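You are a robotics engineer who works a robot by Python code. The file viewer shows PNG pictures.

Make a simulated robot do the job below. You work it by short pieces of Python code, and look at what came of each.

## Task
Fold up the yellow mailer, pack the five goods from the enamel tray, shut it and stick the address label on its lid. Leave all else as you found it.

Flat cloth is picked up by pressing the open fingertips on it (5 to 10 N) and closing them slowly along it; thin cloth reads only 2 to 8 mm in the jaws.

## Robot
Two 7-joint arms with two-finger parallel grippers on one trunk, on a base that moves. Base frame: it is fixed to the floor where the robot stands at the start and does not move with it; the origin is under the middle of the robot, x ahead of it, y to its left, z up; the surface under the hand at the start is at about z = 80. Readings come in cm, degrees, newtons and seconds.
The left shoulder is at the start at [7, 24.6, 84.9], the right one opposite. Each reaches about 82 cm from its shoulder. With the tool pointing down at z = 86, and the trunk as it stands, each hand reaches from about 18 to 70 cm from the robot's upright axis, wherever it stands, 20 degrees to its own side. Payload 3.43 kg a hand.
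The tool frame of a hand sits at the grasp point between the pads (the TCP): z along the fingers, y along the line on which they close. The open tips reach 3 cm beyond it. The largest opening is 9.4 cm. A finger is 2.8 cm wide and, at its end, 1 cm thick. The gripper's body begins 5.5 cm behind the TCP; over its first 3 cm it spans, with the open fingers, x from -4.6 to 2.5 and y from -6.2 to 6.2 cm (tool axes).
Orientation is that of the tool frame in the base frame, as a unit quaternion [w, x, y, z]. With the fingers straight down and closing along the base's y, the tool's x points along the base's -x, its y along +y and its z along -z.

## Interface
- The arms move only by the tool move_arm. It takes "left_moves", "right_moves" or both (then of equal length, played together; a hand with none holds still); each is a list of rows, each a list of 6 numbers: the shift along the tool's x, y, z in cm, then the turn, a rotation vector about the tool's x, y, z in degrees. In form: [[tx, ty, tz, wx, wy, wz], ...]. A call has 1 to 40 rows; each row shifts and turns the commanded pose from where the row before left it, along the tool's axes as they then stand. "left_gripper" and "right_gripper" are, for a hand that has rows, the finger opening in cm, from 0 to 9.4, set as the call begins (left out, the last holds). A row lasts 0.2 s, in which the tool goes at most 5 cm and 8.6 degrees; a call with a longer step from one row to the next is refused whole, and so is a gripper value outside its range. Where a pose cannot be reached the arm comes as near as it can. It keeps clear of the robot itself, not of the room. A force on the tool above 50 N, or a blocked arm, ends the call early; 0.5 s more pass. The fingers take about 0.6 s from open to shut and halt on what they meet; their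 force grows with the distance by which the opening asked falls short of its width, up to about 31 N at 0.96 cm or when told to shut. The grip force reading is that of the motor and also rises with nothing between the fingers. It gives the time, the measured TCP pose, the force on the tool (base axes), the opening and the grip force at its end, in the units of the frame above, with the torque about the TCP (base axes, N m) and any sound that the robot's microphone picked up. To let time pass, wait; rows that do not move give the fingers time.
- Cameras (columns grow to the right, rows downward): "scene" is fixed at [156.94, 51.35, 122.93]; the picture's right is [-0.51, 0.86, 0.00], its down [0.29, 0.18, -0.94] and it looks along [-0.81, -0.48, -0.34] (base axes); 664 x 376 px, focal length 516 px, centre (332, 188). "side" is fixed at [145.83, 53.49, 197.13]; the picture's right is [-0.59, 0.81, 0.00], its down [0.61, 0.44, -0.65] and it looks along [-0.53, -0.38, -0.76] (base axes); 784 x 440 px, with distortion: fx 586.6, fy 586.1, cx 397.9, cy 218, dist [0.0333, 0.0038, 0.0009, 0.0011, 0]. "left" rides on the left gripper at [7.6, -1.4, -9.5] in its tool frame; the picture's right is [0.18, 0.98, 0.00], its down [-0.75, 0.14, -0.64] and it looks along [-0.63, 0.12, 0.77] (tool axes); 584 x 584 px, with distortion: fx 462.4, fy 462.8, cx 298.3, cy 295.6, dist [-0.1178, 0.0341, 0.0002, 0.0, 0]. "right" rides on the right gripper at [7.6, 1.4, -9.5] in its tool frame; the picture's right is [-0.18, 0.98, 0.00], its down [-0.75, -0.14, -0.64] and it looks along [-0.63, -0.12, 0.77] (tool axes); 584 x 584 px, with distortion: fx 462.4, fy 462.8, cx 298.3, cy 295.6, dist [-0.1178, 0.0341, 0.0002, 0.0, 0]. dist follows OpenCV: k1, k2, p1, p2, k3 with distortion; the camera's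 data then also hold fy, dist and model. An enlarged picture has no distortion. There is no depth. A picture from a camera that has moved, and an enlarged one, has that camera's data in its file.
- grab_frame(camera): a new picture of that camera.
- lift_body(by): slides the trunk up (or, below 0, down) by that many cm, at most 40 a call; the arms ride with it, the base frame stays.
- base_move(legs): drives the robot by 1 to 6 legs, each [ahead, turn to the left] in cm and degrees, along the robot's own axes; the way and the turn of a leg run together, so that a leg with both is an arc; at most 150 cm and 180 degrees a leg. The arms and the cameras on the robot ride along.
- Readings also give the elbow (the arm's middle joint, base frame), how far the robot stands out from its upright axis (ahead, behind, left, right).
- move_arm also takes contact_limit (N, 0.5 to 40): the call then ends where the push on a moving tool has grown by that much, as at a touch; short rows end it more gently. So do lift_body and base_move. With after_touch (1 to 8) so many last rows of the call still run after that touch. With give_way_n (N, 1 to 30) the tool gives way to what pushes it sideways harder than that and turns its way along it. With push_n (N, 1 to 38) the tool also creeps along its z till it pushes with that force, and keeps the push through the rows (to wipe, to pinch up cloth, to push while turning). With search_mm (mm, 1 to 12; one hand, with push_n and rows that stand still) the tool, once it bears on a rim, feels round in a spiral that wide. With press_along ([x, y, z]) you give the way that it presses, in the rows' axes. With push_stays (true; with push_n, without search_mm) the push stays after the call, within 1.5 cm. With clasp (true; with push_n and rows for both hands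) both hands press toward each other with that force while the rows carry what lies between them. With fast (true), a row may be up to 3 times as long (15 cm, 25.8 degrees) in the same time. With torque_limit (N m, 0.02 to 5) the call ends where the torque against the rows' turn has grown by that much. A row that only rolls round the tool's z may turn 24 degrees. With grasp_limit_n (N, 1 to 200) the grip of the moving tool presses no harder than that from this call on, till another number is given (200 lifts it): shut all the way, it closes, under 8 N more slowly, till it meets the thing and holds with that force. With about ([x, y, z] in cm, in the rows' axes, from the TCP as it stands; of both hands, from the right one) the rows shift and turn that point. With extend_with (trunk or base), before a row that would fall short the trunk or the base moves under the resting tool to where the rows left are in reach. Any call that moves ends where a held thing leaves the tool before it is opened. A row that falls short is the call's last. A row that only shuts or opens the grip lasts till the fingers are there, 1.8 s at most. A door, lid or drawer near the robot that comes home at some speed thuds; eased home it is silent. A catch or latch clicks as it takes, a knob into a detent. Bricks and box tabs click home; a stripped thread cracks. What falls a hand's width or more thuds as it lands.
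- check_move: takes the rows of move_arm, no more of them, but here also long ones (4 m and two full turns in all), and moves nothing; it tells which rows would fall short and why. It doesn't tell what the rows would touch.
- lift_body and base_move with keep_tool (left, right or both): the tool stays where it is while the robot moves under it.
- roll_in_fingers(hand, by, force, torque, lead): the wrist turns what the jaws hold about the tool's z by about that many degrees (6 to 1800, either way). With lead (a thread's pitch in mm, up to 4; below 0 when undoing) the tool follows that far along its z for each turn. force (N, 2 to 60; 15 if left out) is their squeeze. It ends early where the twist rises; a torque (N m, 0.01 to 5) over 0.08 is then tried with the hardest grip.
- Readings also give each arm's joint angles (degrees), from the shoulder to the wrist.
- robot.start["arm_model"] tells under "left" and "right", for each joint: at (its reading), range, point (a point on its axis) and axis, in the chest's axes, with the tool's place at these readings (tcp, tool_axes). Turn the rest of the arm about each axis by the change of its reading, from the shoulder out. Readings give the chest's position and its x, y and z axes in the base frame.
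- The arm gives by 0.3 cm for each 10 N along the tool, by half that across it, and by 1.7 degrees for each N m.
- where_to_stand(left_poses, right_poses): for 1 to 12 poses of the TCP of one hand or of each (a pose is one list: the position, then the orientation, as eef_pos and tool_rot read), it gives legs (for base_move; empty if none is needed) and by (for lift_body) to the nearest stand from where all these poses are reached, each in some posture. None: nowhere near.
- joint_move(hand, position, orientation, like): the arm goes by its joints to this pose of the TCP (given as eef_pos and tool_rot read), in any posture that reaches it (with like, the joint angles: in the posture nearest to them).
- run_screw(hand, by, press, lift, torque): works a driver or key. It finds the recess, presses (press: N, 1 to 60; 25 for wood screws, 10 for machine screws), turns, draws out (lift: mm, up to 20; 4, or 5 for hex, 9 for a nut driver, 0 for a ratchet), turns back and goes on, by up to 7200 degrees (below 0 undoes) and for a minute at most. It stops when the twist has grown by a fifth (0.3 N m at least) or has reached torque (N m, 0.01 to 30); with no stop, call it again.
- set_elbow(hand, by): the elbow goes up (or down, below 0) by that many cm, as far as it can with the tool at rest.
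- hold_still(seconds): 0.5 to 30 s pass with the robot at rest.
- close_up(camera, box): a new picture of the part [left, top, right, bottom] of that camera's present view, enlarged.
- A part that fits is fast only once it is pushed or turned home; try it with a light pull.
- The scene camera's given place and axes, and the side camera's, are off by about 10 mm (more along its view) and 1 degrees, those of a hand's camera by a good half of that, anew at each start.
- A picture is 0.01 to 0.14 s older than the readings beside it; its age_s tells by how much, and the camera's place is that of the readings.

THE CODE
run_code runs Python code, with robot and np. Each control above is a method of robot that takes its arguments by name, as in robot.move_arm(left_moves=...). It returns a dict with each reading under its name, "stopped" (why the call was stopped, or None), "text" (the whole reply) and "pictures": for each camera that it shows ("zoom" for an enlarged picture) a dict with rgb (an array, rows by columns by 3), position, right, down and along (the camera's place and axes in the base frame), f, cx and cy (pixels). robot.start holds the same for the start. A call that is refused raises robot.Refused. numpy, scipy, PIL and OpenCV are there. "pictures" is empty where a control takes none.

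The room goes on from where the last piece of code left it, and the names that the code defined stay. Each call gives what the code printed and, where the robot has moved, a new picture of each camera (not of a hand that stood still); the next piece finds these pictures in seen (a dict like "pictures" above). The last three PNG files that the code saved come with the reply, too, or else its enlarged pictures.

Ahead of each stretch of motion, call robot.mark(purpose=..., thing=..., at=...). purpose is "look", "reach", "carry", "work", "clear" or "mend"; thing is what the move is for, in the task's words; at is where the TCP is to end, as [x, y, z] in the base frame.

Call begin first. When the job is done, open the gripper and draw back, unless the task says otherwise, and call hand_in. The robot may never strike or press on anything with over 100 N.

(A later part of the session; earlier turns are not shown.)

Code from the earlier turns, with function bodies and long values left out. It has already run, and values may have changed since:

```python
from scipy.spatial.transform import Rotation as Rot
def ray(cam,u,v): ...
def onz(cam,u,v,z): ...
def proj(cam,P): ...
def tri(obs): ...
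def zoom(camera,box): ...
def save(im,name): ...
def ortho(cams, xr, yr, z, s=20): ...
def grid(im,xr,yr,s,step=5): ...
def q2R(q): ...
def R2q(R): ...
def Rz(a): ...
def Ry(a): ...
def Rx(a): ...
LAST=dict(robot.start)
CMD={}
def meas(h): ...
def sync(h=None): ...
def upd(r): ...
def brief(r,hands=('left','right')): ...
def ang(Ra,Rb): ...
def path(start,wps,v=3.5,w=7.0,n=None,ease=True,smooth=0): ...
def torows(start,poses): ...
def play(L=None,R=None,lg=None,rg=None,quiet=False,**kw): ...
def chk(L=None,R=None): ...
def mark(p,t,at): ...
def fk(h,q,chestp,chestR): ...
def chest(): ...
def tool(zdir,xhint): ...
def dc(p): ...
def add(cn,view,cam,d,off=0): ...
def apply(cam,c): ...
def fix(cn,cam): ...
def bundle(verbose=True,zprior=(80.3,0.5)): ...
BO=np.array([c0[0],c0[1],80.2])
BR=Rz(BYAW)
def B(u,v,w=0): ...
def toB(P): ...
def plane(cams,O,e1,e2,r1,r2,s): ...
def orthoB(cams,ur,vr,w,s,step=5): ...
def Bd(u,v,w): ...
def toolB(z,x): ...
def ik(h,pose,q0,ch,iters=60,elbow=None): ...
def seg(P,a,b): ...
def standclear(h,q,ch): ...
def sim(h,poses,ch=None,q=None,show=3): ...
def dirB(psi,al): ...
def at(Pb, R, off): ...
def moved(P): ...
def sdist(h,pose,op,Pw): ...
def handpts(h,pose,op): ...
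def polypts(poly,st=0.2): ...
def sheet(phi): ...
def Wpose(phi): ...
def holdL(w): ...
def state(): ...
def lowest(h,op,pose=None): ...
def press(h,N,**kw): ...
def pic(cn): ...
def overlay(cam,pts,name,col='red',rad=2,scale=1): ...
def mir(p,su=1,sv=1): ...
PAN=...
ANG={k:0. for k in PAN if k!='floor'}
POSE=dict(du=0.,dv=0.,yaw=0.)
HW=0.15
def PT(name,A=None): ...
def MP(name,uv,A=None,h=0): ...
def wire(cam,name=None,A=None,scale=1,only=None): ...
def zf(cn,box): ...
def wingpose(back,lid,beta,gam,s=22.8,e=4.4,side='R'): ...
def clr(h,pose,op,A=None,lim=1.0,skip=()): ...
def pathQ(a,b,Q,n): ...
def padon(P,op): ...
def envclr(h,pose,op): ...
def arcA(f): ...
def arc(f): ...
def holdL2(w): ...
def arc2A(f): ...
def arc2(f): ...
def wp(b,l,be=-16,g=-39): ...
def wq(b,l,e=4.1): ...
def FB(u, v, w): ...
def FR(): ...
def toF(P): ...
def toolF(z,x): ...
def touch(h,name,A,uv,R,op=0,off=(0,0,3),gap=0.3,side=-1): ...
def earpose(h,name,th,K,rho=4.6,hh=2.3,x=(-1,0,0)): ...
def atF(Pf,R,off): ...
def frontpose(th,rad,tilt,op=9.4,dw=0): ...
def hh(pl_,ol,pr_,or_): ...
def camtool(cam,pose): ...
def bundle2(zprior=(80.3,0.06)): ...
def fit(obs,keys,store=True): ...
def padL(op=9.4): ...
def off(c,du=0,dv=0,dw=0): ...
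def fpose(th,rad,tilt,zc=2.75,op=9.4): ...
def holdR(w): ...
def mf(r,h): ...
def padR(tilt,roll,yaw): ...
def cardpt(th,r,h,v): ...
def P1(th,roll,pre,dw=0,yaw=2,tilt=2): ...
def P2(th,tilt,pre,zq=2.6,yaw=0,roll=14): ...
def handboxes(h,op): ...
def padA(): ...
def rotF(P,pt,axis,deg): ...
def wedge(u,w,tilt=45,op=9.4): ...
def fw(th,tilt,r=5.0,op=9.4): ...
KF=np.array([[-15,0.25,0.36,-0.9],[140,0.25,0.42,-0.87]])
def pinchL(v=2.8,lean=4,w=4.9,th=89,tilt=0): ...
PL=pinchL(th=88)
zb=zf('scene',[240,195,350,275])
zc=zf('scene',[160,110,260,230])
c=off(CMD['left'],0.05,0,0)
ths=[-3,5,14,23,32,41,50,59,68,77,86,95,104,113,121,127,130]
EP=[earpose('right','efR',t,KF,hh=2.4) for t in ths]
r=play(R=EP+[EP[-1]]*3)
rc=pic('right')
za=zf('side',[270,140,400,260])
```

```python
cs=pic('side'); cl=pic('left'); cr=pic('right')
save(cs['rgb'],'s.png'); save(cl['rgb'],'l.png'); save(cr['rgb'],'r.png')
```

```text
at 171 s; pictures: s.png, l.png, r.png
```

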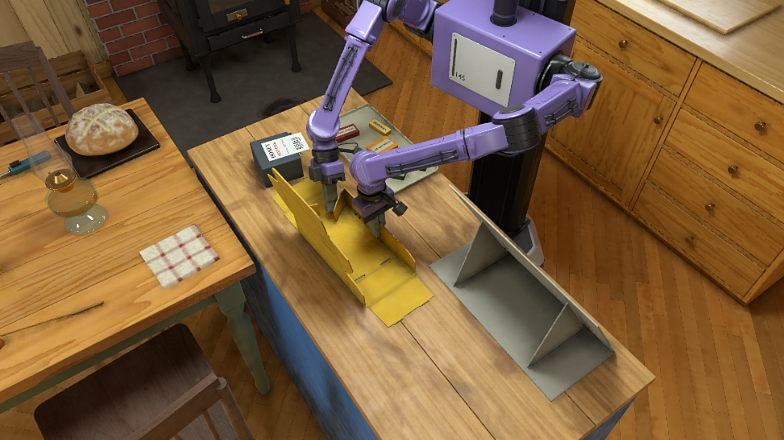

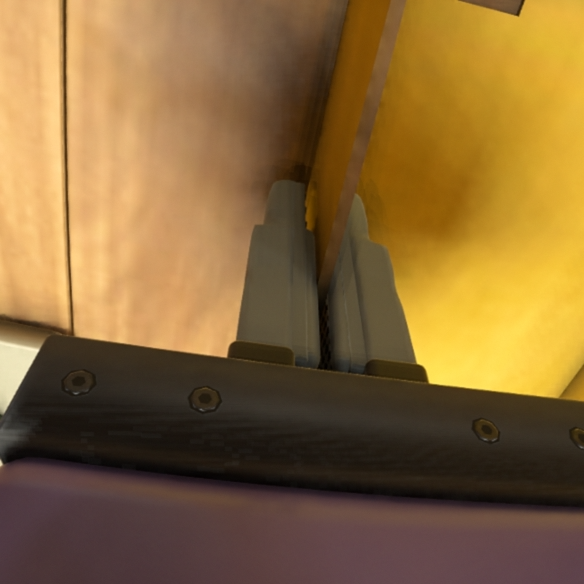

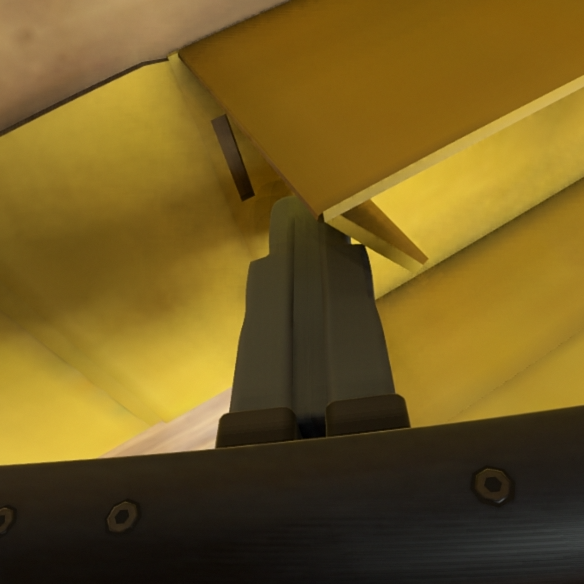

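```python
print(HW,BO,BR)
wire(cr,'r.png',scale=2)
z=zf('side',[250,130,450,340]); wire(z,'s.png')
```

```text
0.15 [ 82.22 -10.57  80.  ] [[ 0.99  0.15  0.  ]
 [-0.15  0.99 -0.  ]
 [-0.    0.    1.  ]]
at 171 s; pictures: r.png, s.png
```

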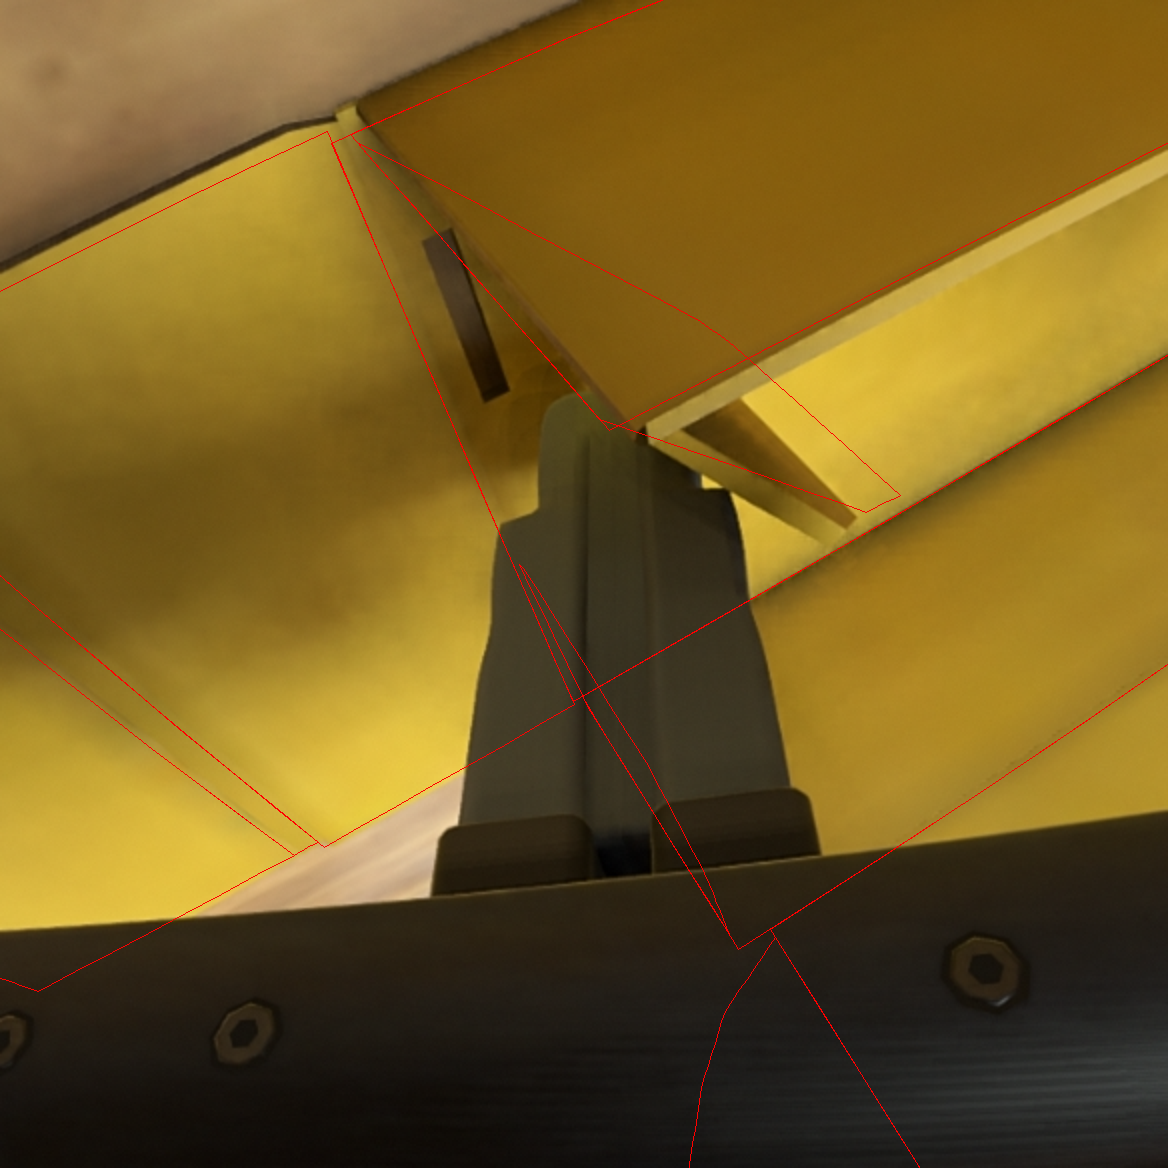

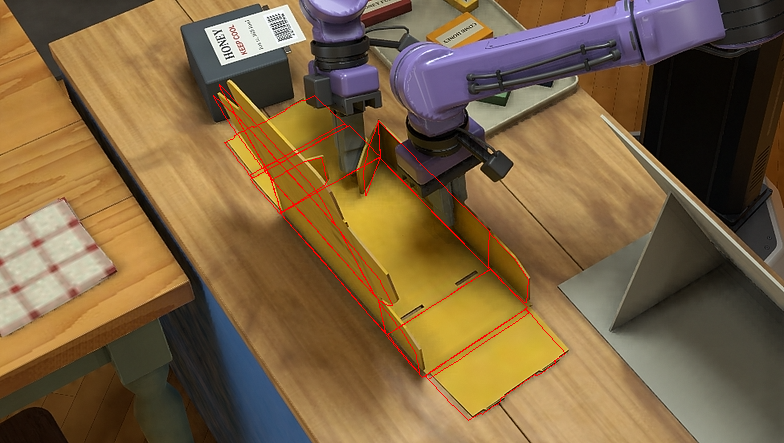

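```python
print(toF(cr['position']))
z1=zf('right',[120,20,320,220]); save(z1['rgb'],'a.png')
z2=zf('right',[280,140,480,340]); save(z2['rgb'],'b.png')
z3=zf('right',[0,260,220,480]); save(z3['rgb'],'c.png')
print(z1['rgb'].shape)
```

```text
[-12.42 -12.63  11.68]
(584, 584, 3)
at 171 s; pictures: a.png, b.png, c.png
```

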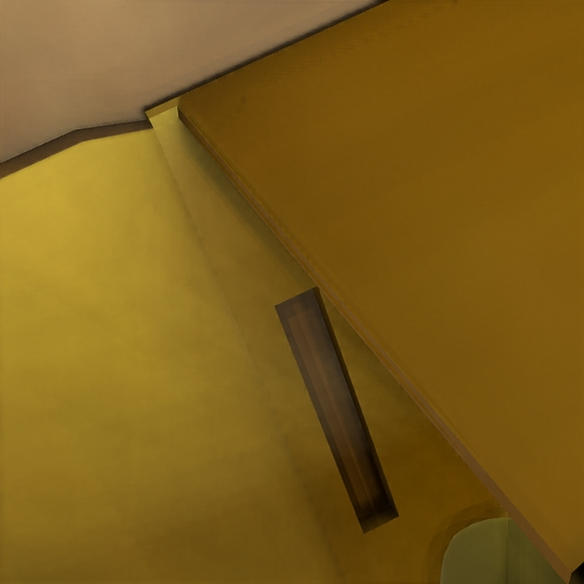

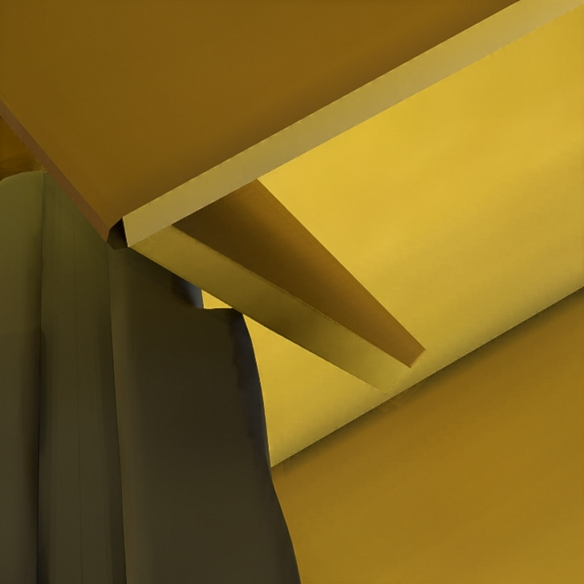

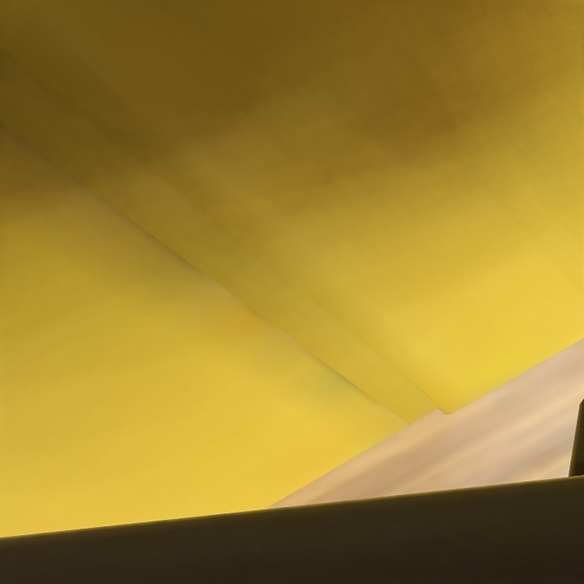

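```python
obs=[(z1,'floor',(-3.9,-10.62),(338,408)),(z1,'floor',(-7.3,-11.25),(151,121)),(z3,'outR',(7.45,-18.2),(448,414),0.15)]
fit(obs,['du','dv','yaw'],store=False)
for px in [(277,306),(317,287),(398,516),(364,533),(151,121),(77,130),(0,179)]:
    print(px,toF(onz(z1,*px,80.3)))
print(toF(onz(z3,448,414,80.3)),toF(onz(z3,438,408,80.3)),toF(onz(z3,408,424,80.3)))
for px in [(272,467),(583,288)]: print(toF(onz(z2,*px,80.3)))
print(LAST['left_ft_force'],LAST['right_ft_force'])
r=upd(robot.hold_still(seconds=0.5)); print(mf(r,'left'),mf(r,'right'))
```

```text
{'du': -2.18, 'dv': 0.2, 'yaw': -6.85} res [ 1.  1. -0. -0. -1. -5.]
(277, 306) [ -5.63 -10.65   0.3 ]
(317, 287) [ -5.63 -10.21   0.3 ]
(398, 516) [ -2.56 -10.2    0.3 ]
(364, 533) [ -2.57 -10.66   0.3 ]
(151, 121) [ -7.64 -11.09   0.3 ]
(77, 130) [ -7.81 -11.69   0.3 ]
(0, 179) [ -7.71 -12.44   0.3 ]
[  7.34 -17.97   0.3 ] [  6.96 -18.     0.3 ] [  6.92 -18.61   0.3 ]
[ 7.04 -6.13  0.3 ]
[7.03 0.67 0.3 ]
[0.7, 1.2, 0.9] [-0.3, -0.9, 0.8]
[0.05 1.18 1.08] [ 0.48 -0.92  0.23]
at 172 s; pictures: scene, side
```

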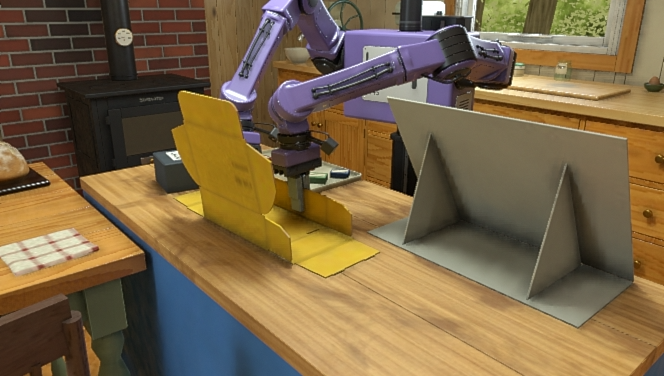

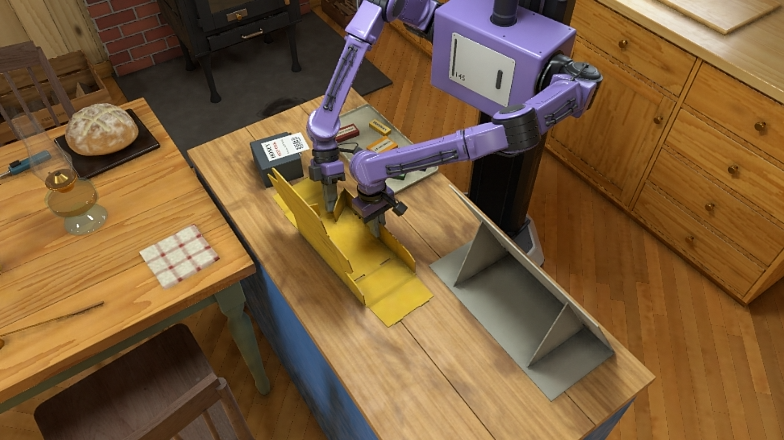

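```python
POSE.update(du=-1.95,dv=0.14,yaw=-7.38)
fit([(z2,'front',(-14.1,-11),(130,247),0.15),(z2,'front',(-14.1,-11),(122,217),-0.15)],['front'],store=True)
fit([(z2,'efR',(-12.4,-17.95),(412,368),0.15),(z2,'efR',(-12.4,-17.95),(386,391),-0.15)],['efR'],store=False)
wire(z2,'b.png',A={**ANG,**POSE,'efR':126})
for t in (128,131,134,137):
    P=earpose('right','efR',t,KF,hh=2.4); print(t,toF(P[0]),clr('right',P,0,A={**ANG,**POSE,'efR':t}))
print(toF(CMD['right'][0]),toF(meas('right')[0]))
```

```text
{'front': 91.39} res [-19.   7. -19.  -1.]
{'efR': 120.36} res [-1.  2.  3. -0.]
128 [ -3.12 -11.01   5.05] {'efR': ('fp2', 0.31)}
131 [ -3.13 -10.84   5.05] {'efR': ('fp2', 0.3)}
134 [ -3.16 -10.64   5.05] {'efR': ('fp2', 0.3)}
137 [ -3.19 -10.45   5.05] {'efR': ('fp2', 0.3)}
[ -3.15 -10.99   5.34] [ -3.16 -11.09   5.43]
at 172 s; pictures: b.png
```

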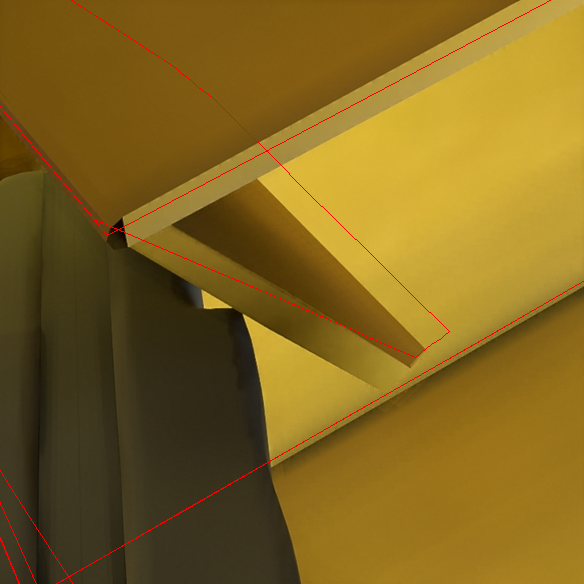

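```python
fit([(z2,'efR',(-12.4,-17.95),(425,350),0.15)],['efR'],store=False)
fit([(z2,'efR',(-13.65,-15.4),(412,368),0.15)],['efR'],store=False)
zs=zf('side',[315,175,375,235]); save(zs['rgb'],'a.png'); wire(zs,'b.png',A={**ANG,**POSE,'efR':124},only=['front','efR','floor'])
```

```text
{'efR': 122.33} res [3. 3.]
{'efR': 122.98} res [-4. -4.]
at 172 s; pictures: a.png, b.png
```

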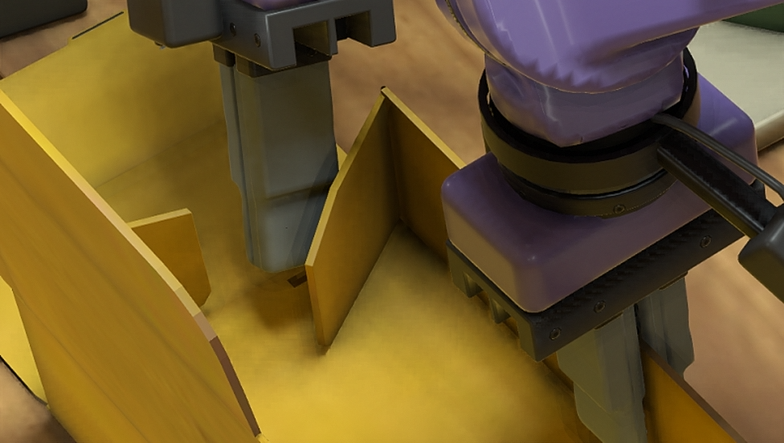

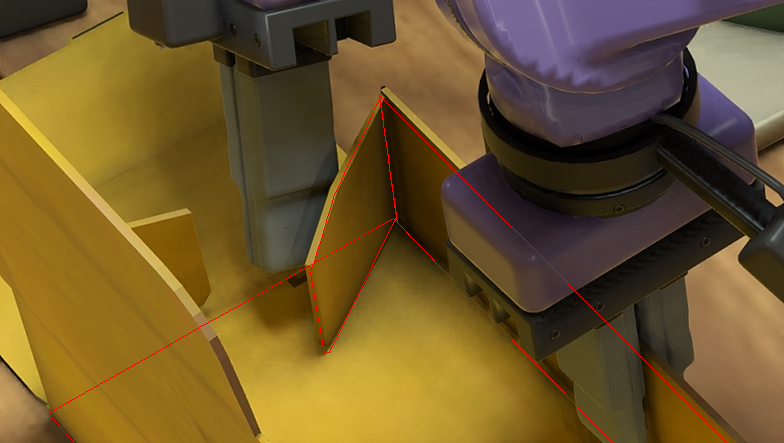

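```python
ANG.update(front=90,efR=87)
PIV=18.2
def PT(name,A=None):
    A=A or {**ANG,**POSE}
    par,pt,ax,_=PAN[name]
    if par is None:
        R=Rz(A['yaw']);t=np.array([A['du'],A['dv'],HW+A.get('dw',0)])
        if A.get('roll',0):
            Q=Rx(-A['roll']);p=np.array([0,A.get('piv',PIV),-HW]);return R@Q,t+R@(p-Q@p)
        return R,t
    R,t=PT(par,A);Q=Rot.from_rotvec(np.radians(A[name])*np.array([ax[0],ax[1],0.])).as_matrix();p=np.array([pt[0],pt[1],0.])
    return R@Q,t+R@(p-Q@p)
def AA(**k): return {**ANG,**POSE,**k}
print(Rx(10))
print(toF(MP('outR',(-7.45,-16.5),AA(roll=8.5))[0]))
sync('left');PL0=CMD['left']
def flappose(th,roll=0,d=(0.58,0.26,-0.77),s=5.3,zc=0.7,gap=0.15):
    R=toolF(d,(-1,0,0))
    return touch('right','outR',AA(outR=th,roll=roll),(-7.45,-11.25-s),R,0,off=(-1.4,1.0,zc),gap=gap)
for roll,th in [(8.5,0),(6,15),(4,28),(2,42),(0,56),(0,70),(0,80),(0,90)]:
    P=flappose(th,roll);A=AA(outR=th,roll=roll);L=rotF(PL0,(0,PIV,0),(1,0,0),-roll)
    print(roll,th,toF(P[0]),'low',lowest('right',0,P)[2].round(2),clr('right',P,0,A,lim=1.5),envclr('right',P,0),hh(L,0.7,P,0))
sim('left',path(PL0,[rotF(PL0,(0,PIV,0),(1,0,0),-9.5)],w=2),show=2)
sim('right',path(CMD['right'],[flappose(0,8.5)]),show=2)
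print(toF(np.array([64.8,-35.2,87.6])),toF(np.array([74.8,-40.6,87.6])))
```

```text
[[ 1.    0.    0.  ]
 [ 0.    0.98 -0.17]
 [ 0.    0.17  0.98]]
[ -7.45 -16.1    5.28]
8.5 0 [ -9.   -17.08   4.3 ] low 0.9 {'outR': ('fp1', 0.16), 'spR': ('fm1', 0.95), 'inR': ('fm1', 1.12)} tab 1.0(fm0) disp 6.2(body) ('body', 12.6)
6 15 [ -9.   -17.09   4.06] low 0.66 {'outR': ('fp1', 0.16), 'spR': ('fp1', 1.14), 'inR': ('fm1', 1.38)} tab 0.8(fm0) disp 6.1(body) ('body', 12.0)
4 28 [ -9.   -16.84   3.97] low 0.57 {'outR': ('fp1', 0.15), 'spR': ('fp1', 1.24)} tab 0.7(fm0) disp 6.2(body) ('body', 11.3)
2 42 [ -9.   -16.33   3.87] low 0.46 {'outR': ('fp1', 0.16), 'spR': ('fp1', 1.3), 'inR': ('motor', 1.5)} tab 0.6(fm0) disp 6.4(body) ('body', 10.4)
0 56 [ -9.   -15.59   3.65] low 0.25 {'outR': ('fp1', 0.16), 'spR': ('fp1', 1.3), 'inR': ('motor', 1.48)} tab 0.3(fm0) disp 6.8(body) ('body', 9.2)
0 70 [ -9.   -14.51   4.37] low 0.97 {'outR': ('fp1', 0.16), 'spR': ('fp1', 1.25), 'inR': ('motor', 1.47)} tab 1.1(fm0) disp 7.5(body) ('body', 8.1)
0 80 [ -9.   -13.61   4.72] low 1.31 {'front': ('fp0', 0.85), 'efR': ('fp0', 0.85), 'outR': ('fp0', 0.15), 'spR': ('fp1', 1.22)} tab 1.4(fm0) disp 8.1(body) ('body', 7.2)
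0 90 [ -9.   -13.17   4.9 ] low 1.5 {'front': ('fp0', 0.42), 'efR': ('fp0', 0.42), 'outR': ('fp0', 0.15), 'spR': ('fp1', 1.43)} tab 1.6(fm0) disp 8.4(body) ('body', 6.8)
1 [104.   8.  60.  64.  90.  89. 101.] err 0.00 stand 3.3 elb [-33.  25.  33.] wr [-8.  4. 25.] d 56.2
3 [104.  11.  62.  65.  91.  88. 100.] err 0.02 stand 2.3 elb [-33.  26.  34.] wr [-8.  5. 26.] d 55.9
5 [104.  13.  64.  66.  93.  88.  99.] err 0.00 stand 1.6 elb [-34.  27.  34.] wr [-8.  7. 26.] d 55.7
1 [137.  -5.   8. 103.  70. -13. -37.] err 0.00 stand 29.5 elb [-37. -24.  47.] wr [-17. -18.  21.] d 43.5
3 [133.  24.  25. 117.  41.  28. -52.] err 0.00 stand 30.7 elb [-37. -37.  44.] wr [-23. -19.  19.] d 37.8
4 [132.  26.  26. 120.  33.  34. -50.] err 0.00 stand 31.1 elb [-37. -38.  44.] wr [-25. -19.  19.] d 36.5
[ -8.08 -28.34   7.6 ] [  3.02 -30.8    7.6 ]
at 172 s; pictures: none, as the robot has not moved
```

```python
def flappose(th,roll=0,d=(0.58,0.27,-0.77),s=5.7,zc=0.6,gap=0.15):
    R=toolF(d,(-1,0,0))
    return touch('right','outR',AA(outR=th,roll=roll),(-7.45,-11.25-s),R,0,off=(-1.4,1.0,zc),gap=gap)
P1=off(CMD['right'],dv=0.47,du=-0.05)
mark('work','right front ear of the mailer',P1[0])
r=play(R=path(CMD['right'],[P1],v=0.3)+[P1],quiet=True); print(mf(r,'right'),r['stopped'])
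W0=off(flappose(0,8.5),du=-2.9,dw=-0.35)
Rm=path(CMD['right'],[(CMD['right'][0],W0[1])],n=2,ease=False)[0][1]
w1=off(CMD['right'],dv=-3.6,du=0.1,dw=0.1)
w2=(FB(-6.5,-16.3,5.6),Rm)
w3=off(W0,dw=1.0,du=0.5)
Rr=path(CMD['right'],[w1,w2,w3],v=2.6,w=5,smooth=1)+path(w3,[W0],n=3,ease=False)
n=len(Rr);k=4
Ll=[PL0]*(n-k)+[rotF(PL0,(0,PIV,0),(1,0,0),-8.5*f) for f in (0.2,0.5,0.8,1.0)]
for i,(P,L) in enumerate(zip(Rr,Ll)):
    ro=ang(L[1],PL0[1]);print(i,toF(P[0]),round(ro,1),clr('right',P,0,AA(roll=ro),lim=1.2),envclr('right',P,0))
print(chk(Ll,Rr))
```

```text
[-1.13 -0.42  0.1 ] None
0 [ -3.18 -12.05   5.38] 0.0 {'efR': ('fp1', -0.52)} tab 2.1(fm0) disp 6.4(body)
1 [ -3.55 -13.81   5.44] 0.0 {'efR': ('fp0', 0.38)} tab 2.2(fm0) disp 4.8(body)
2 [ -4.67 -15.13   5.51] 0.0 {} tab 2.2(fm0) disp 3.8(body)
3 [ -6.29 -16.     5.51] 0.0 {} tab 2.2(fm0) disp 3.6(body)
4 [ -8.19 -16.67   5.34] 0.0 {} tab 2.0(fm0) disp 4.9(body)
5 [-10.01 -17.13   5.09] 0.0 {} tab 1.8(fm0) disp 6.9(body)
6 [-11.34 -17.45   4.9 ] 1.7 {} tab 1.6(fm0) disp 8.3(body)
7 [-11.51 -17.45   4.57] 4.3 {'outR': ('fm0', 1.18)} tab 1.3(fm0) disp 8.4(body)
8 [-11.67 -17.45   4.24] 6.8 {} tab 0.9(fm0) disp 8.6(body)
9 [-11.84 -17.45   3.9 ] 8.5 {} tab 0.6(fm0) disp 8.8(body)
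every row is in reach
at 172 s; pictures: scene, right, side
```

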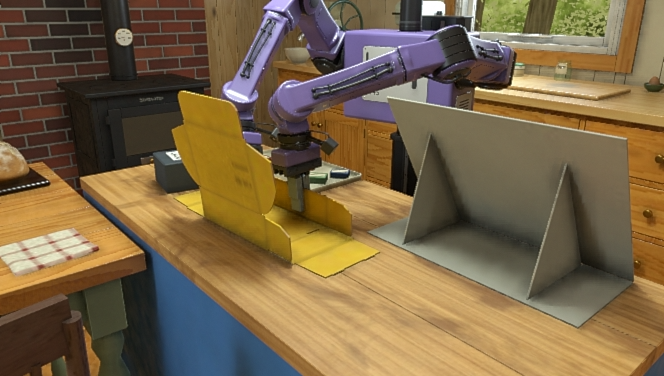

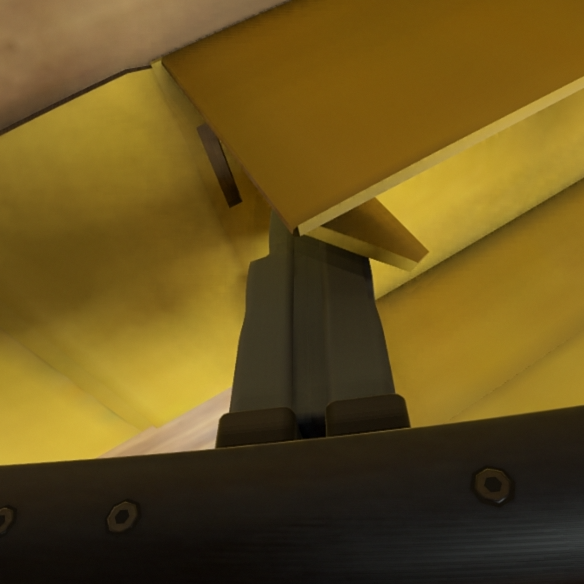

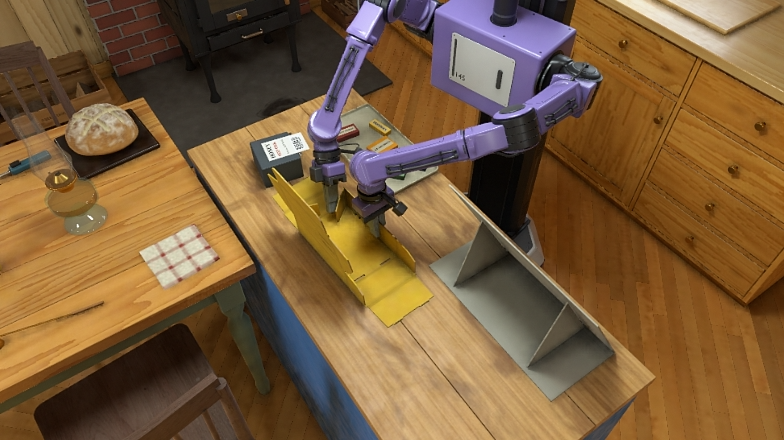

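```python
mark('reach','right side wall of the mailer',W0[0])
r=play(L=Ll,R=Rr)
cr=pic('right'); wire(cr,'r.png',A=AA(roll=8.5),scale=1)
zs=zf('side',[250,130,450,340]); wire(zs,'s.png',A=AA(roll=8.5),only=['floor','outR','inR','front','efR','ebR','outL','inL','back'])
state()
```

```text
t=174.9 stop=None
 left p=[74.11, -4.66, 87.18] F=[0.2, -0.3, -0.1] T=[0.19, -0.09, -0.1] w=0.72 g=31.4
 right p=[64.14, -23.65, 83.72] F=[-0.3, 0.3, -0.2] T=[0.04, 0.01, -0.03] w=0.0 g=21.0
 left joints allow a turn about the tool's z of: [270.0, -70.0] | right joints allow a turn about the tool's z of: [310.0, -160.0]
left [104.  12.  63.  65.  92.  88.  99.] tcp [-8.89  4.65  7.18] elb [-34.  27.  34.] wr [-8.  6. 26.] stand 2.0 chest z 108.02
right [132.  30.  26. 126.  26.  40. -48.] tcp [-15.95 -15.6    3.72] elb [-37. -40.  43.] wr [-28. -19.  18.] stand 31.1 chest z 108.02
at 175 s; pictures: scene, right, left, side, r.png, s.png
```

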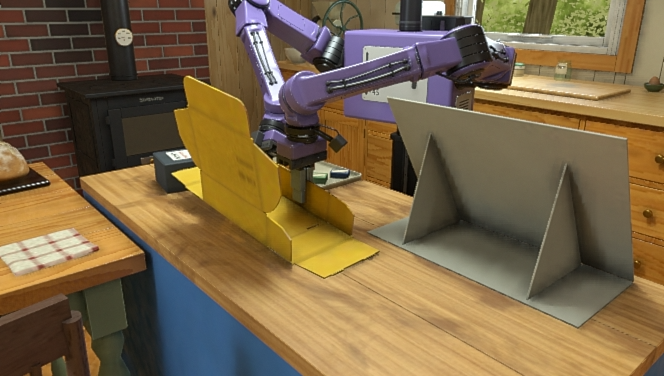

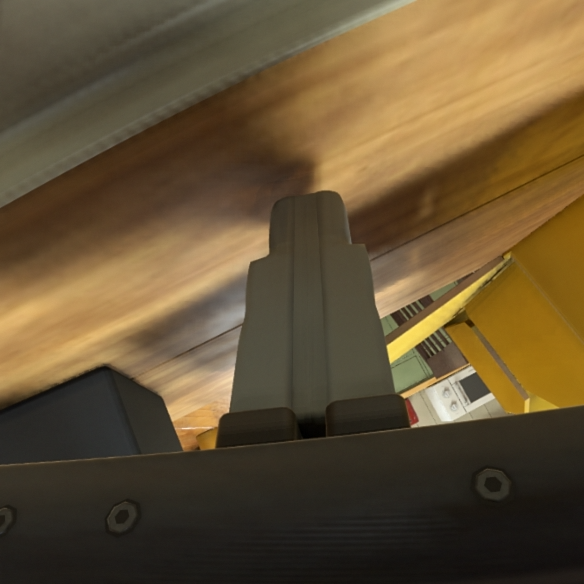

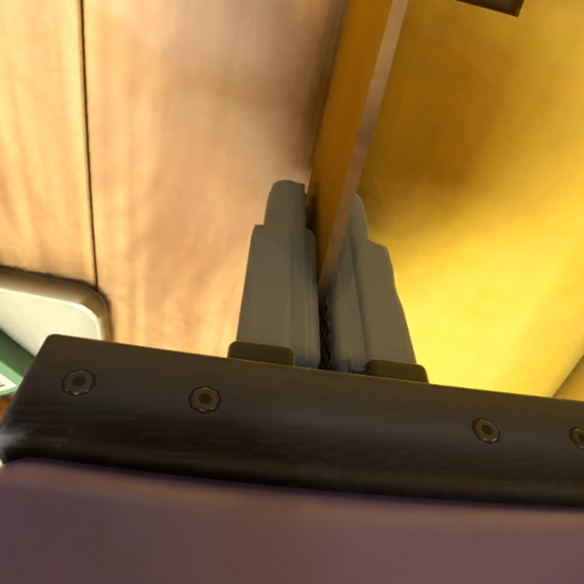

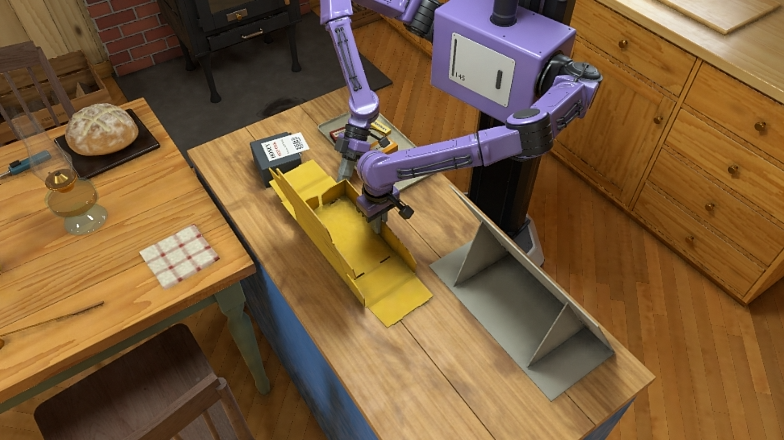

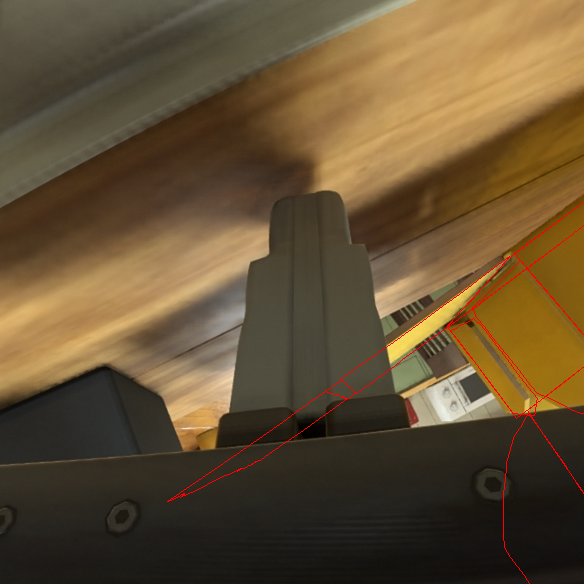

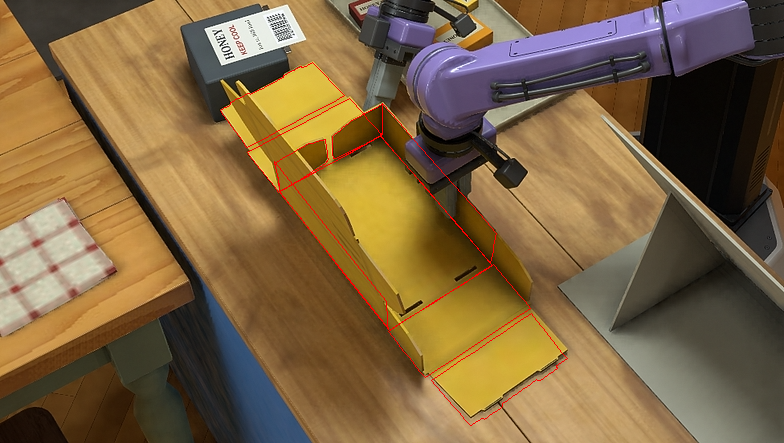

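```python
U0=off(flappose(0,8.5),dw=-0.35)
seq=[(7.6,4),(6.2,13),(4.6,23),(3.0,34),(1.5,45),(0.4,54),(0,62),(0,70),(0,77),(0,83),(0,87),(0,89)]
Rr=path(CMD['right'],[U0],n=3,ease=False);Ll=[CMD['left']]*3
for ro,th in seq:
    Rr.append(flappose(th,ro,gap=0.1));Ll.append(off(rotF(PL0,(0,PIV,0),(1,0,0),-ro),dw=-0.55*min(1,th/60)))
    print(ro,th,toF(Rr[-1][0]),envclr('right',Rr[-1],0),clr('right',Rr[-1],0,AA(roll=ro,outR=th),lim=0.6))
print(chk(Ll,Rr))
mark('work','right side wall of the mailer',Rr[-1][0])
r=play(L=Ll+[Ll[-1]]*2,R=Rr+[Rr[-1]]*2); print(mf(r,'left'),mf(r,'right'))
cr=pic('right'); wire(cr,'r.png',A=AA(outR=89),scale=1)
zs=zf('side',[250,130,450,340]); wire(zs,'s.png',A=AA(outR=89),only=['floor','outR','inR','front','efR','ebR','outL','inL','back'])
state()
```

```text
7.6 4 [ -8.94 -17.47   4.16] tab 0.9(fm0) disp 5.9(body) {'outR': ('fp1', 0.1)}
6.2 13 [ -8.94 -17.42   4.18] tab 0.9(fm0) disp 6.0(body) {'outR': ('fp1', 0.11)}
4.6 23 [ -8.94 -17.26   4.07] tab 0.8(fm0) disp 6.0(body) {'outR': ('fp1', 0.11)}
3.0 34 [ -8.94 -16.92   4.05] tab 0.7(fm0) disp 6.1(body) {'outR': ('fp1', 0.1)}
1.5 45 [ -8.94 -16.35   4.08] tab 0.8(fm0) disp 6.4(body) {'outR': ('fp1', 0.11)}
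0.4 54 [ -8.94 -15.87   4.02] tab 0.7(fm0) disp 6.6(body) {'outR': ('fp1', 0.11)}
0 62 [ -8.94 -15.29   4.27] tab 1.0(fm0) disp 6.9(body) {'outR': ('fp1', 0.11)}
0 70 [ -8.94 -14.53   4.69] tab 1.4(fm0) disp 7.4(body) {'outR': ('fp1', 0.11)}
0 77 [ -8.94 -13.91   4.94] tab 1.6(fm0) disp 7.8(body) {'outR': ('fp1', 0.11)}
0 83 [ -8.94 -13.49   5.09] tab 1.8(fm0) disp 8.1(body) {'outR': ('fp0', 0.1)}
0 87 [ -8.94 -13.3    5.16] tab 1.9(fm0) disp 8.3(body) {'front': ('fp0', 0.51), 'efR': ('fp0', 0.52), 'outR': ('fp0', 0.11)}
0 89 [ -8.94 -13.21   5.2 ] tab 1.9(fm0) disp 8.3(body) {'front': ('fp0', 0.43), 'efR': ('fp0', 0.43), 'outR': ('fp0', 0.11)}
every row is in reach
  ! left off by [ 0.07 -0.2   0.48] 0.7 deg
t=178.4 stop=None
 left p=[73.86, -5.57, 84.91] F=[2.2, 1.2, 11.4] T=[-0.04, -0.08, 0.12] w=0.72 g=31.0
 right p=[68.05, -20.45, 85.13] F=[-1.9, -3.8, -4.8] T=[-0.11, 0.14, -0.06] w=0.0 g=21.2
 left joints allow a turn about the tool's z of: [270.0, -70.0] | right joints allow a turn about the tool's z of: [320.0, -160.0]
[ 1.23  1.56 11.66] [-1.07 -4.19 -4.36]
left [103.   6.  59.  62.  88.  90. 102.] tcp [-9.    3.72  4.91] elb [-33.  24.  33.] wr [-9.  3. 24.] stand 4.2 chest z 108.06
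right [131.  21.  30. 117.  39.  36. -51.] tcp [-12.56 -11.86   5.13] elb [-36. -35.  44.] wr [-24. -15.  20.] stand 27.2 chest z 108.06
at 178 s; pictures: scene, right, left, side, r.png, s.png
```

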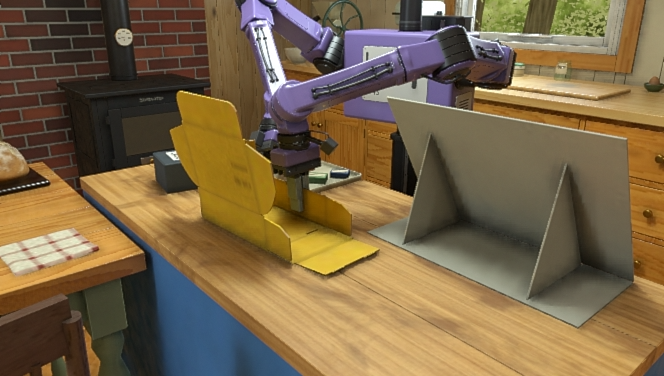

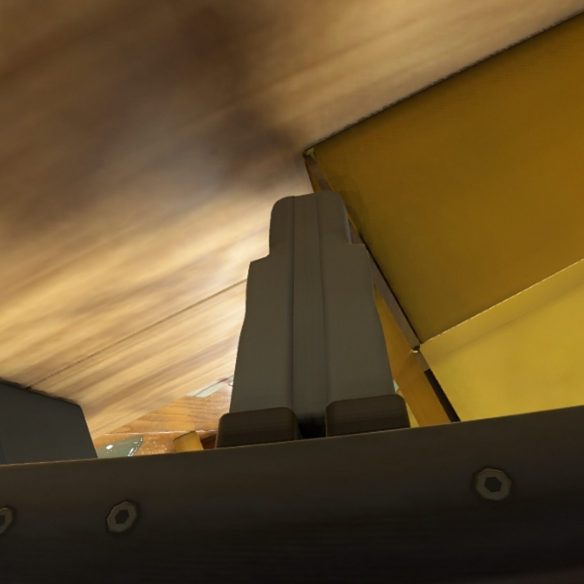

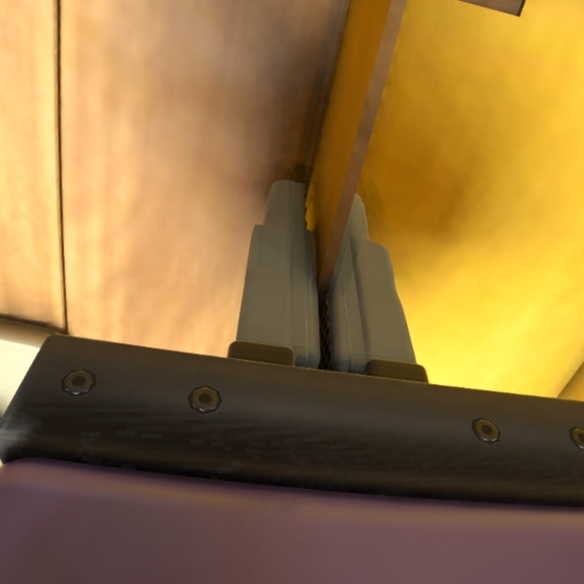

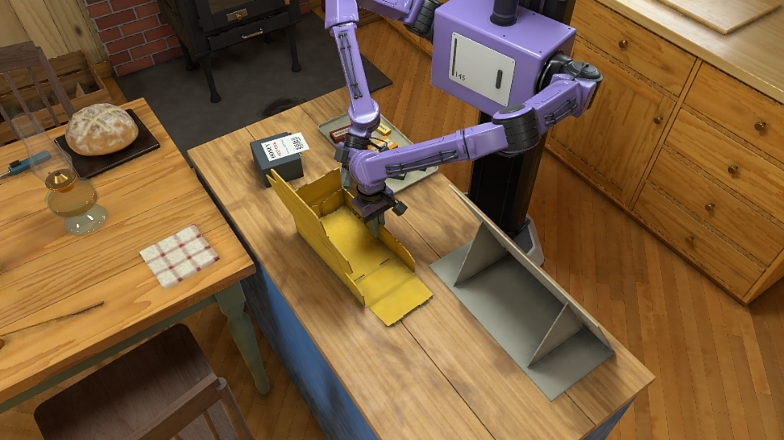

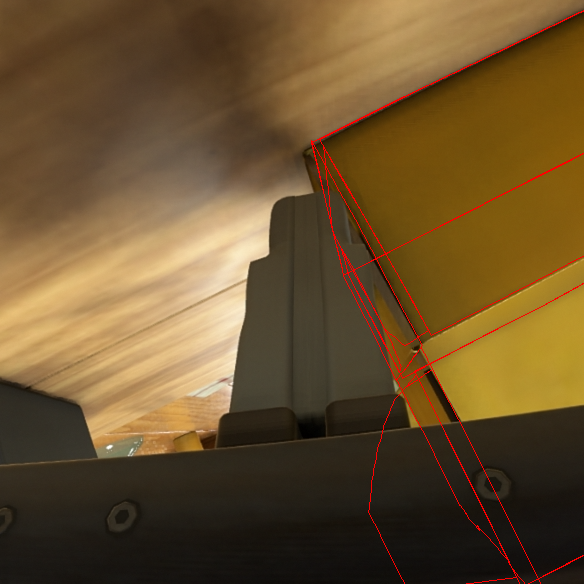

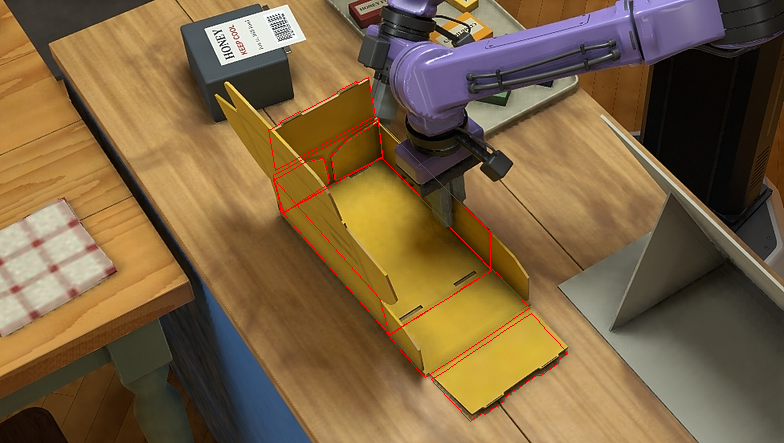

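```python
zs=zf('side',[290,160,370,240]); wire(zs,'s.png',A=AA(outR=89),only=['floor','outR','inR','front','efR','ebR','back'])
ANG['outR']=89
def dvec(tilt,lean): # lean>0: tip toward +v
    return (np.sin(np.radians(tilt))*np.cos(np.radians(lean)),np.sin(np.radians(lean)),-np.cos(np.radians(tilt))*np.cos(np.radians(lean)))
def tipat(Pf,tilt,lean,offs=(-1.4,1.0,3)): return atF(Pf,toolF(dvec(tilt,lean),(-1,0,0)),offs)
c=CMD['right'];print('corner now',toF(c[0]+c[1]@np.array([-1.4,1,3])))
SL=[tipat((-5.9,-11.62,5.6),35,16),tipat((-5.2,-11.62,7.6),31,16),tipat((-3.8,-11.55,9.3),24,16),tipat((-1.8,-11.4,10.0),18,15),tipat((-0.4,-11.2,10.2),15,14)]
S1=path(c,SL,v=1.3,w=4,smooth=1)
PLn=meas('left')
for P in S1: print(toF(P[0]),clr('right',P,0,AA(),lim=1.5),hh(PLn,0.7,P,0))
OP=6.8
def rollpose(be,rc,lean,tilt=15,u=-1.2,op=OP,gap=0.1,out=90):
    return touch('right','inR',AA(outR=out,spR=be/2,inR=be/2),(u,-18.85-rc),toolF(dvec(tilt,lean),(-1,0,0)),op,off=(0,op/2+0.5,3),gap=gap)
RS=[(50,4.6,12),(62,4.75,10),(75,4.8,8),(90,4.85,6),(103,4.95,4),(116,5.15,2),(129,5.35,0),(141,5.55,0)]
RP=[rollpose(*a) for a in RS]
for a,P in zip(RS,RP):
    print(a,toF(P[0]),'outer tip',toF(P[0]+P[1]@np.array([1.4,-OP/2,3])),clr('right',P,OP,AA(outR=90,spR=a[0]/2,inR=a[0]/2),lim=1.2),hh(PLn,0.7,P,OP))
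P=S1[-1];print('open at end of slide: pusher',toF(P[0]+P[1]@np.array([0,OP/2+1,3])))
sim('right',S1+RP,show=3)
```

```text
corner now [ -6.06 -11.73   3.99]
[ -8.84 -13.18   5.93] {'front': ('fp0', 0.38), 'efR': ('fp0', 0.38), 'outR': ('fp0', 0.04), 'spR': ('fp1', 0.68), 'inR': ('fp1', 1.04)} ('body', 6.6)
[ -8.64 -13.15   6.94] {'front': ('fp0', 0.31), 'efR': ('fp0', 0.31), 'outR': ('fp0', 0.01), 'spR': ('fp1', 0.48), 'inR': ('fp1', 0.48)} ('body', 6.5)
[ -8.28 -13.16   8.06] {'front': ('fp0', 0.27), 'efR': ('fp0', 0.27), 'outR': ('fp0', -0.08), 'spR': ('fp0', 0.38), 'inR': ('fp1', 0.39)} ('body', 6.3)
[ -7.77 -13.17   9.12] {'front': ('fp0', 0.22), 'efR': ('fp0', 0.21), 'outR': ('fp0', -0.12), 'spR': ('fp0', 0.07), 'inR': ('fp0', 0.26)} ('body', 6.2)
[ -7.1  -13.17  10.08] {'front': ('fp0', 0.45), 'efR': ('fp0', 0.5), 'outR': ('fp0', 0.09), 'spR': ('fp0', -0.03), 'inR': ('fp0', -0.02)} ('body', 6.1)
[ -6.28 -13.15  10.91] {'front': ('fp0', 1.45), 'efR': ('fp0', 1.3), 'outR': ('fp0', 0.86), 'spR': ('fp0', 0.25), 'inR': ('fp0', -0.09)} ('body', 6.1)
[ -5.29 -13.1   11.52] {'outR': ('fp0', 1.43), 'spR': ('fp0', 0.81), 'inR': ('fp0', -0.1)} ('body', 6.1)
[ -4.21 -13.02  11.96] {'spR': ('fp0', 1.21), 'inR': ('fp0', -0.12)} ('body', 6.0)
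[ -3.22 -12.91  12.25] {'spR': ('fp0', 1.48), 'inR': ('fp2', -0.21)} ('body', 5.8)
[ -2.51 -12.81  12.42] {'inR': ('fp2', -0.34)} ('body', 5.7)
(50, 4.6, 12) [ -1.96 -12.23  13.06] outer tip [ -2.55 -14.85   9.15] {'inR': ('fp0', 0.11)} ('fp2', 4.6)
(62, 4.75, 10) [ -1.96 -11.31  12.48] outer tip [ -2.55 -14.07   8.66] {'inR': ('fp0', 0.1)} ('fp2', 3.7)
(75, 4.8, 8) [ -1.97 -10.6   11.57] outer tip [ -2.55 -13.5    7.86] {'inR': ('fp0', 0.1)} ('body', 3.0)
(90, 4.85, 6) [ -1.97 -10.13  10.45] outer tip [ -2.55 -13.16   6.84] {'inR': ('fp0', 0.1)} ('body', 1.9)
(103, 4.95, 4) [-1.97 -9.9   9.52] outer tip [ -2.55 -13.05   6.02] {'inR': ('fp0', 0.11)} ('body', 1.4)
(116, 5.15, 2) [-1.98 -9.83  8.43] outer tip [ -2.55 -13.11   5.05] {'inR': ('fp0', 0.11)} ('body', 1.1)
(129, 5.35, 0) [-1.98 -7.31 10.73] outer tip [ -2.55 -10.71   7.47] {'efR': ('fm0', 1.04), 'outR': ('fm0', 0.37), 'spR': ('fm0', 0.11), 'inR': ('fm0', 0.11)} ('body', -1.1)
(141, 5.55, 0) [-1.98 -5.82 10.13] outer tip [-2.55 -9.22  6.87] {'efR': ('fm0', 1.13), 'outR': ('fm0', 1.03), 'spR': ('fm0', 0.42), 'inR': ('fm0', 0.1)} ('body', -1.5)
open at end of slide: pusher [-1.76 -7.82 10.71]
2 [138.  17.  27. 115.  62.  25. -63.] err 0.01 stand 27.1 elb [-38. -34.  47.] wr [-22. -16.  23.] d 38.8
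5 [ 137.   21.   31.  106.  103.   31. -111.] err 0.00 stand 27.2 elb [-38. -35.  47.] wr [-18. -16.  28.] d 42.6
8 [ 129.   23.   38.   91.  113.   48. -136.] err 0.00 stand 27.6 elb [-36. -36.  44.] wr [-12. -16.  30.] d 48.0
11 [ 127.   17.   39.   84.  114.   55. -140.] err 0.00 stand 26.0 elb [-35. -33.  43.] wr [-11. -13.  31.] d 50.6
14 [ 124.   10.   37.   79.  112.   57. -138.] err 0.00 stand 24.8 elb [-34. -29.  42.] wr [-10. -10.  28.] d 51.9
17 [ 122.    1.   38.   70.  112.   64. -139.] err 0.00 stand 20.7 elb [-33. -25.  41.] wr [-10.  -5.  28.] d 54.5
at 178 s; pictures: s.png
```

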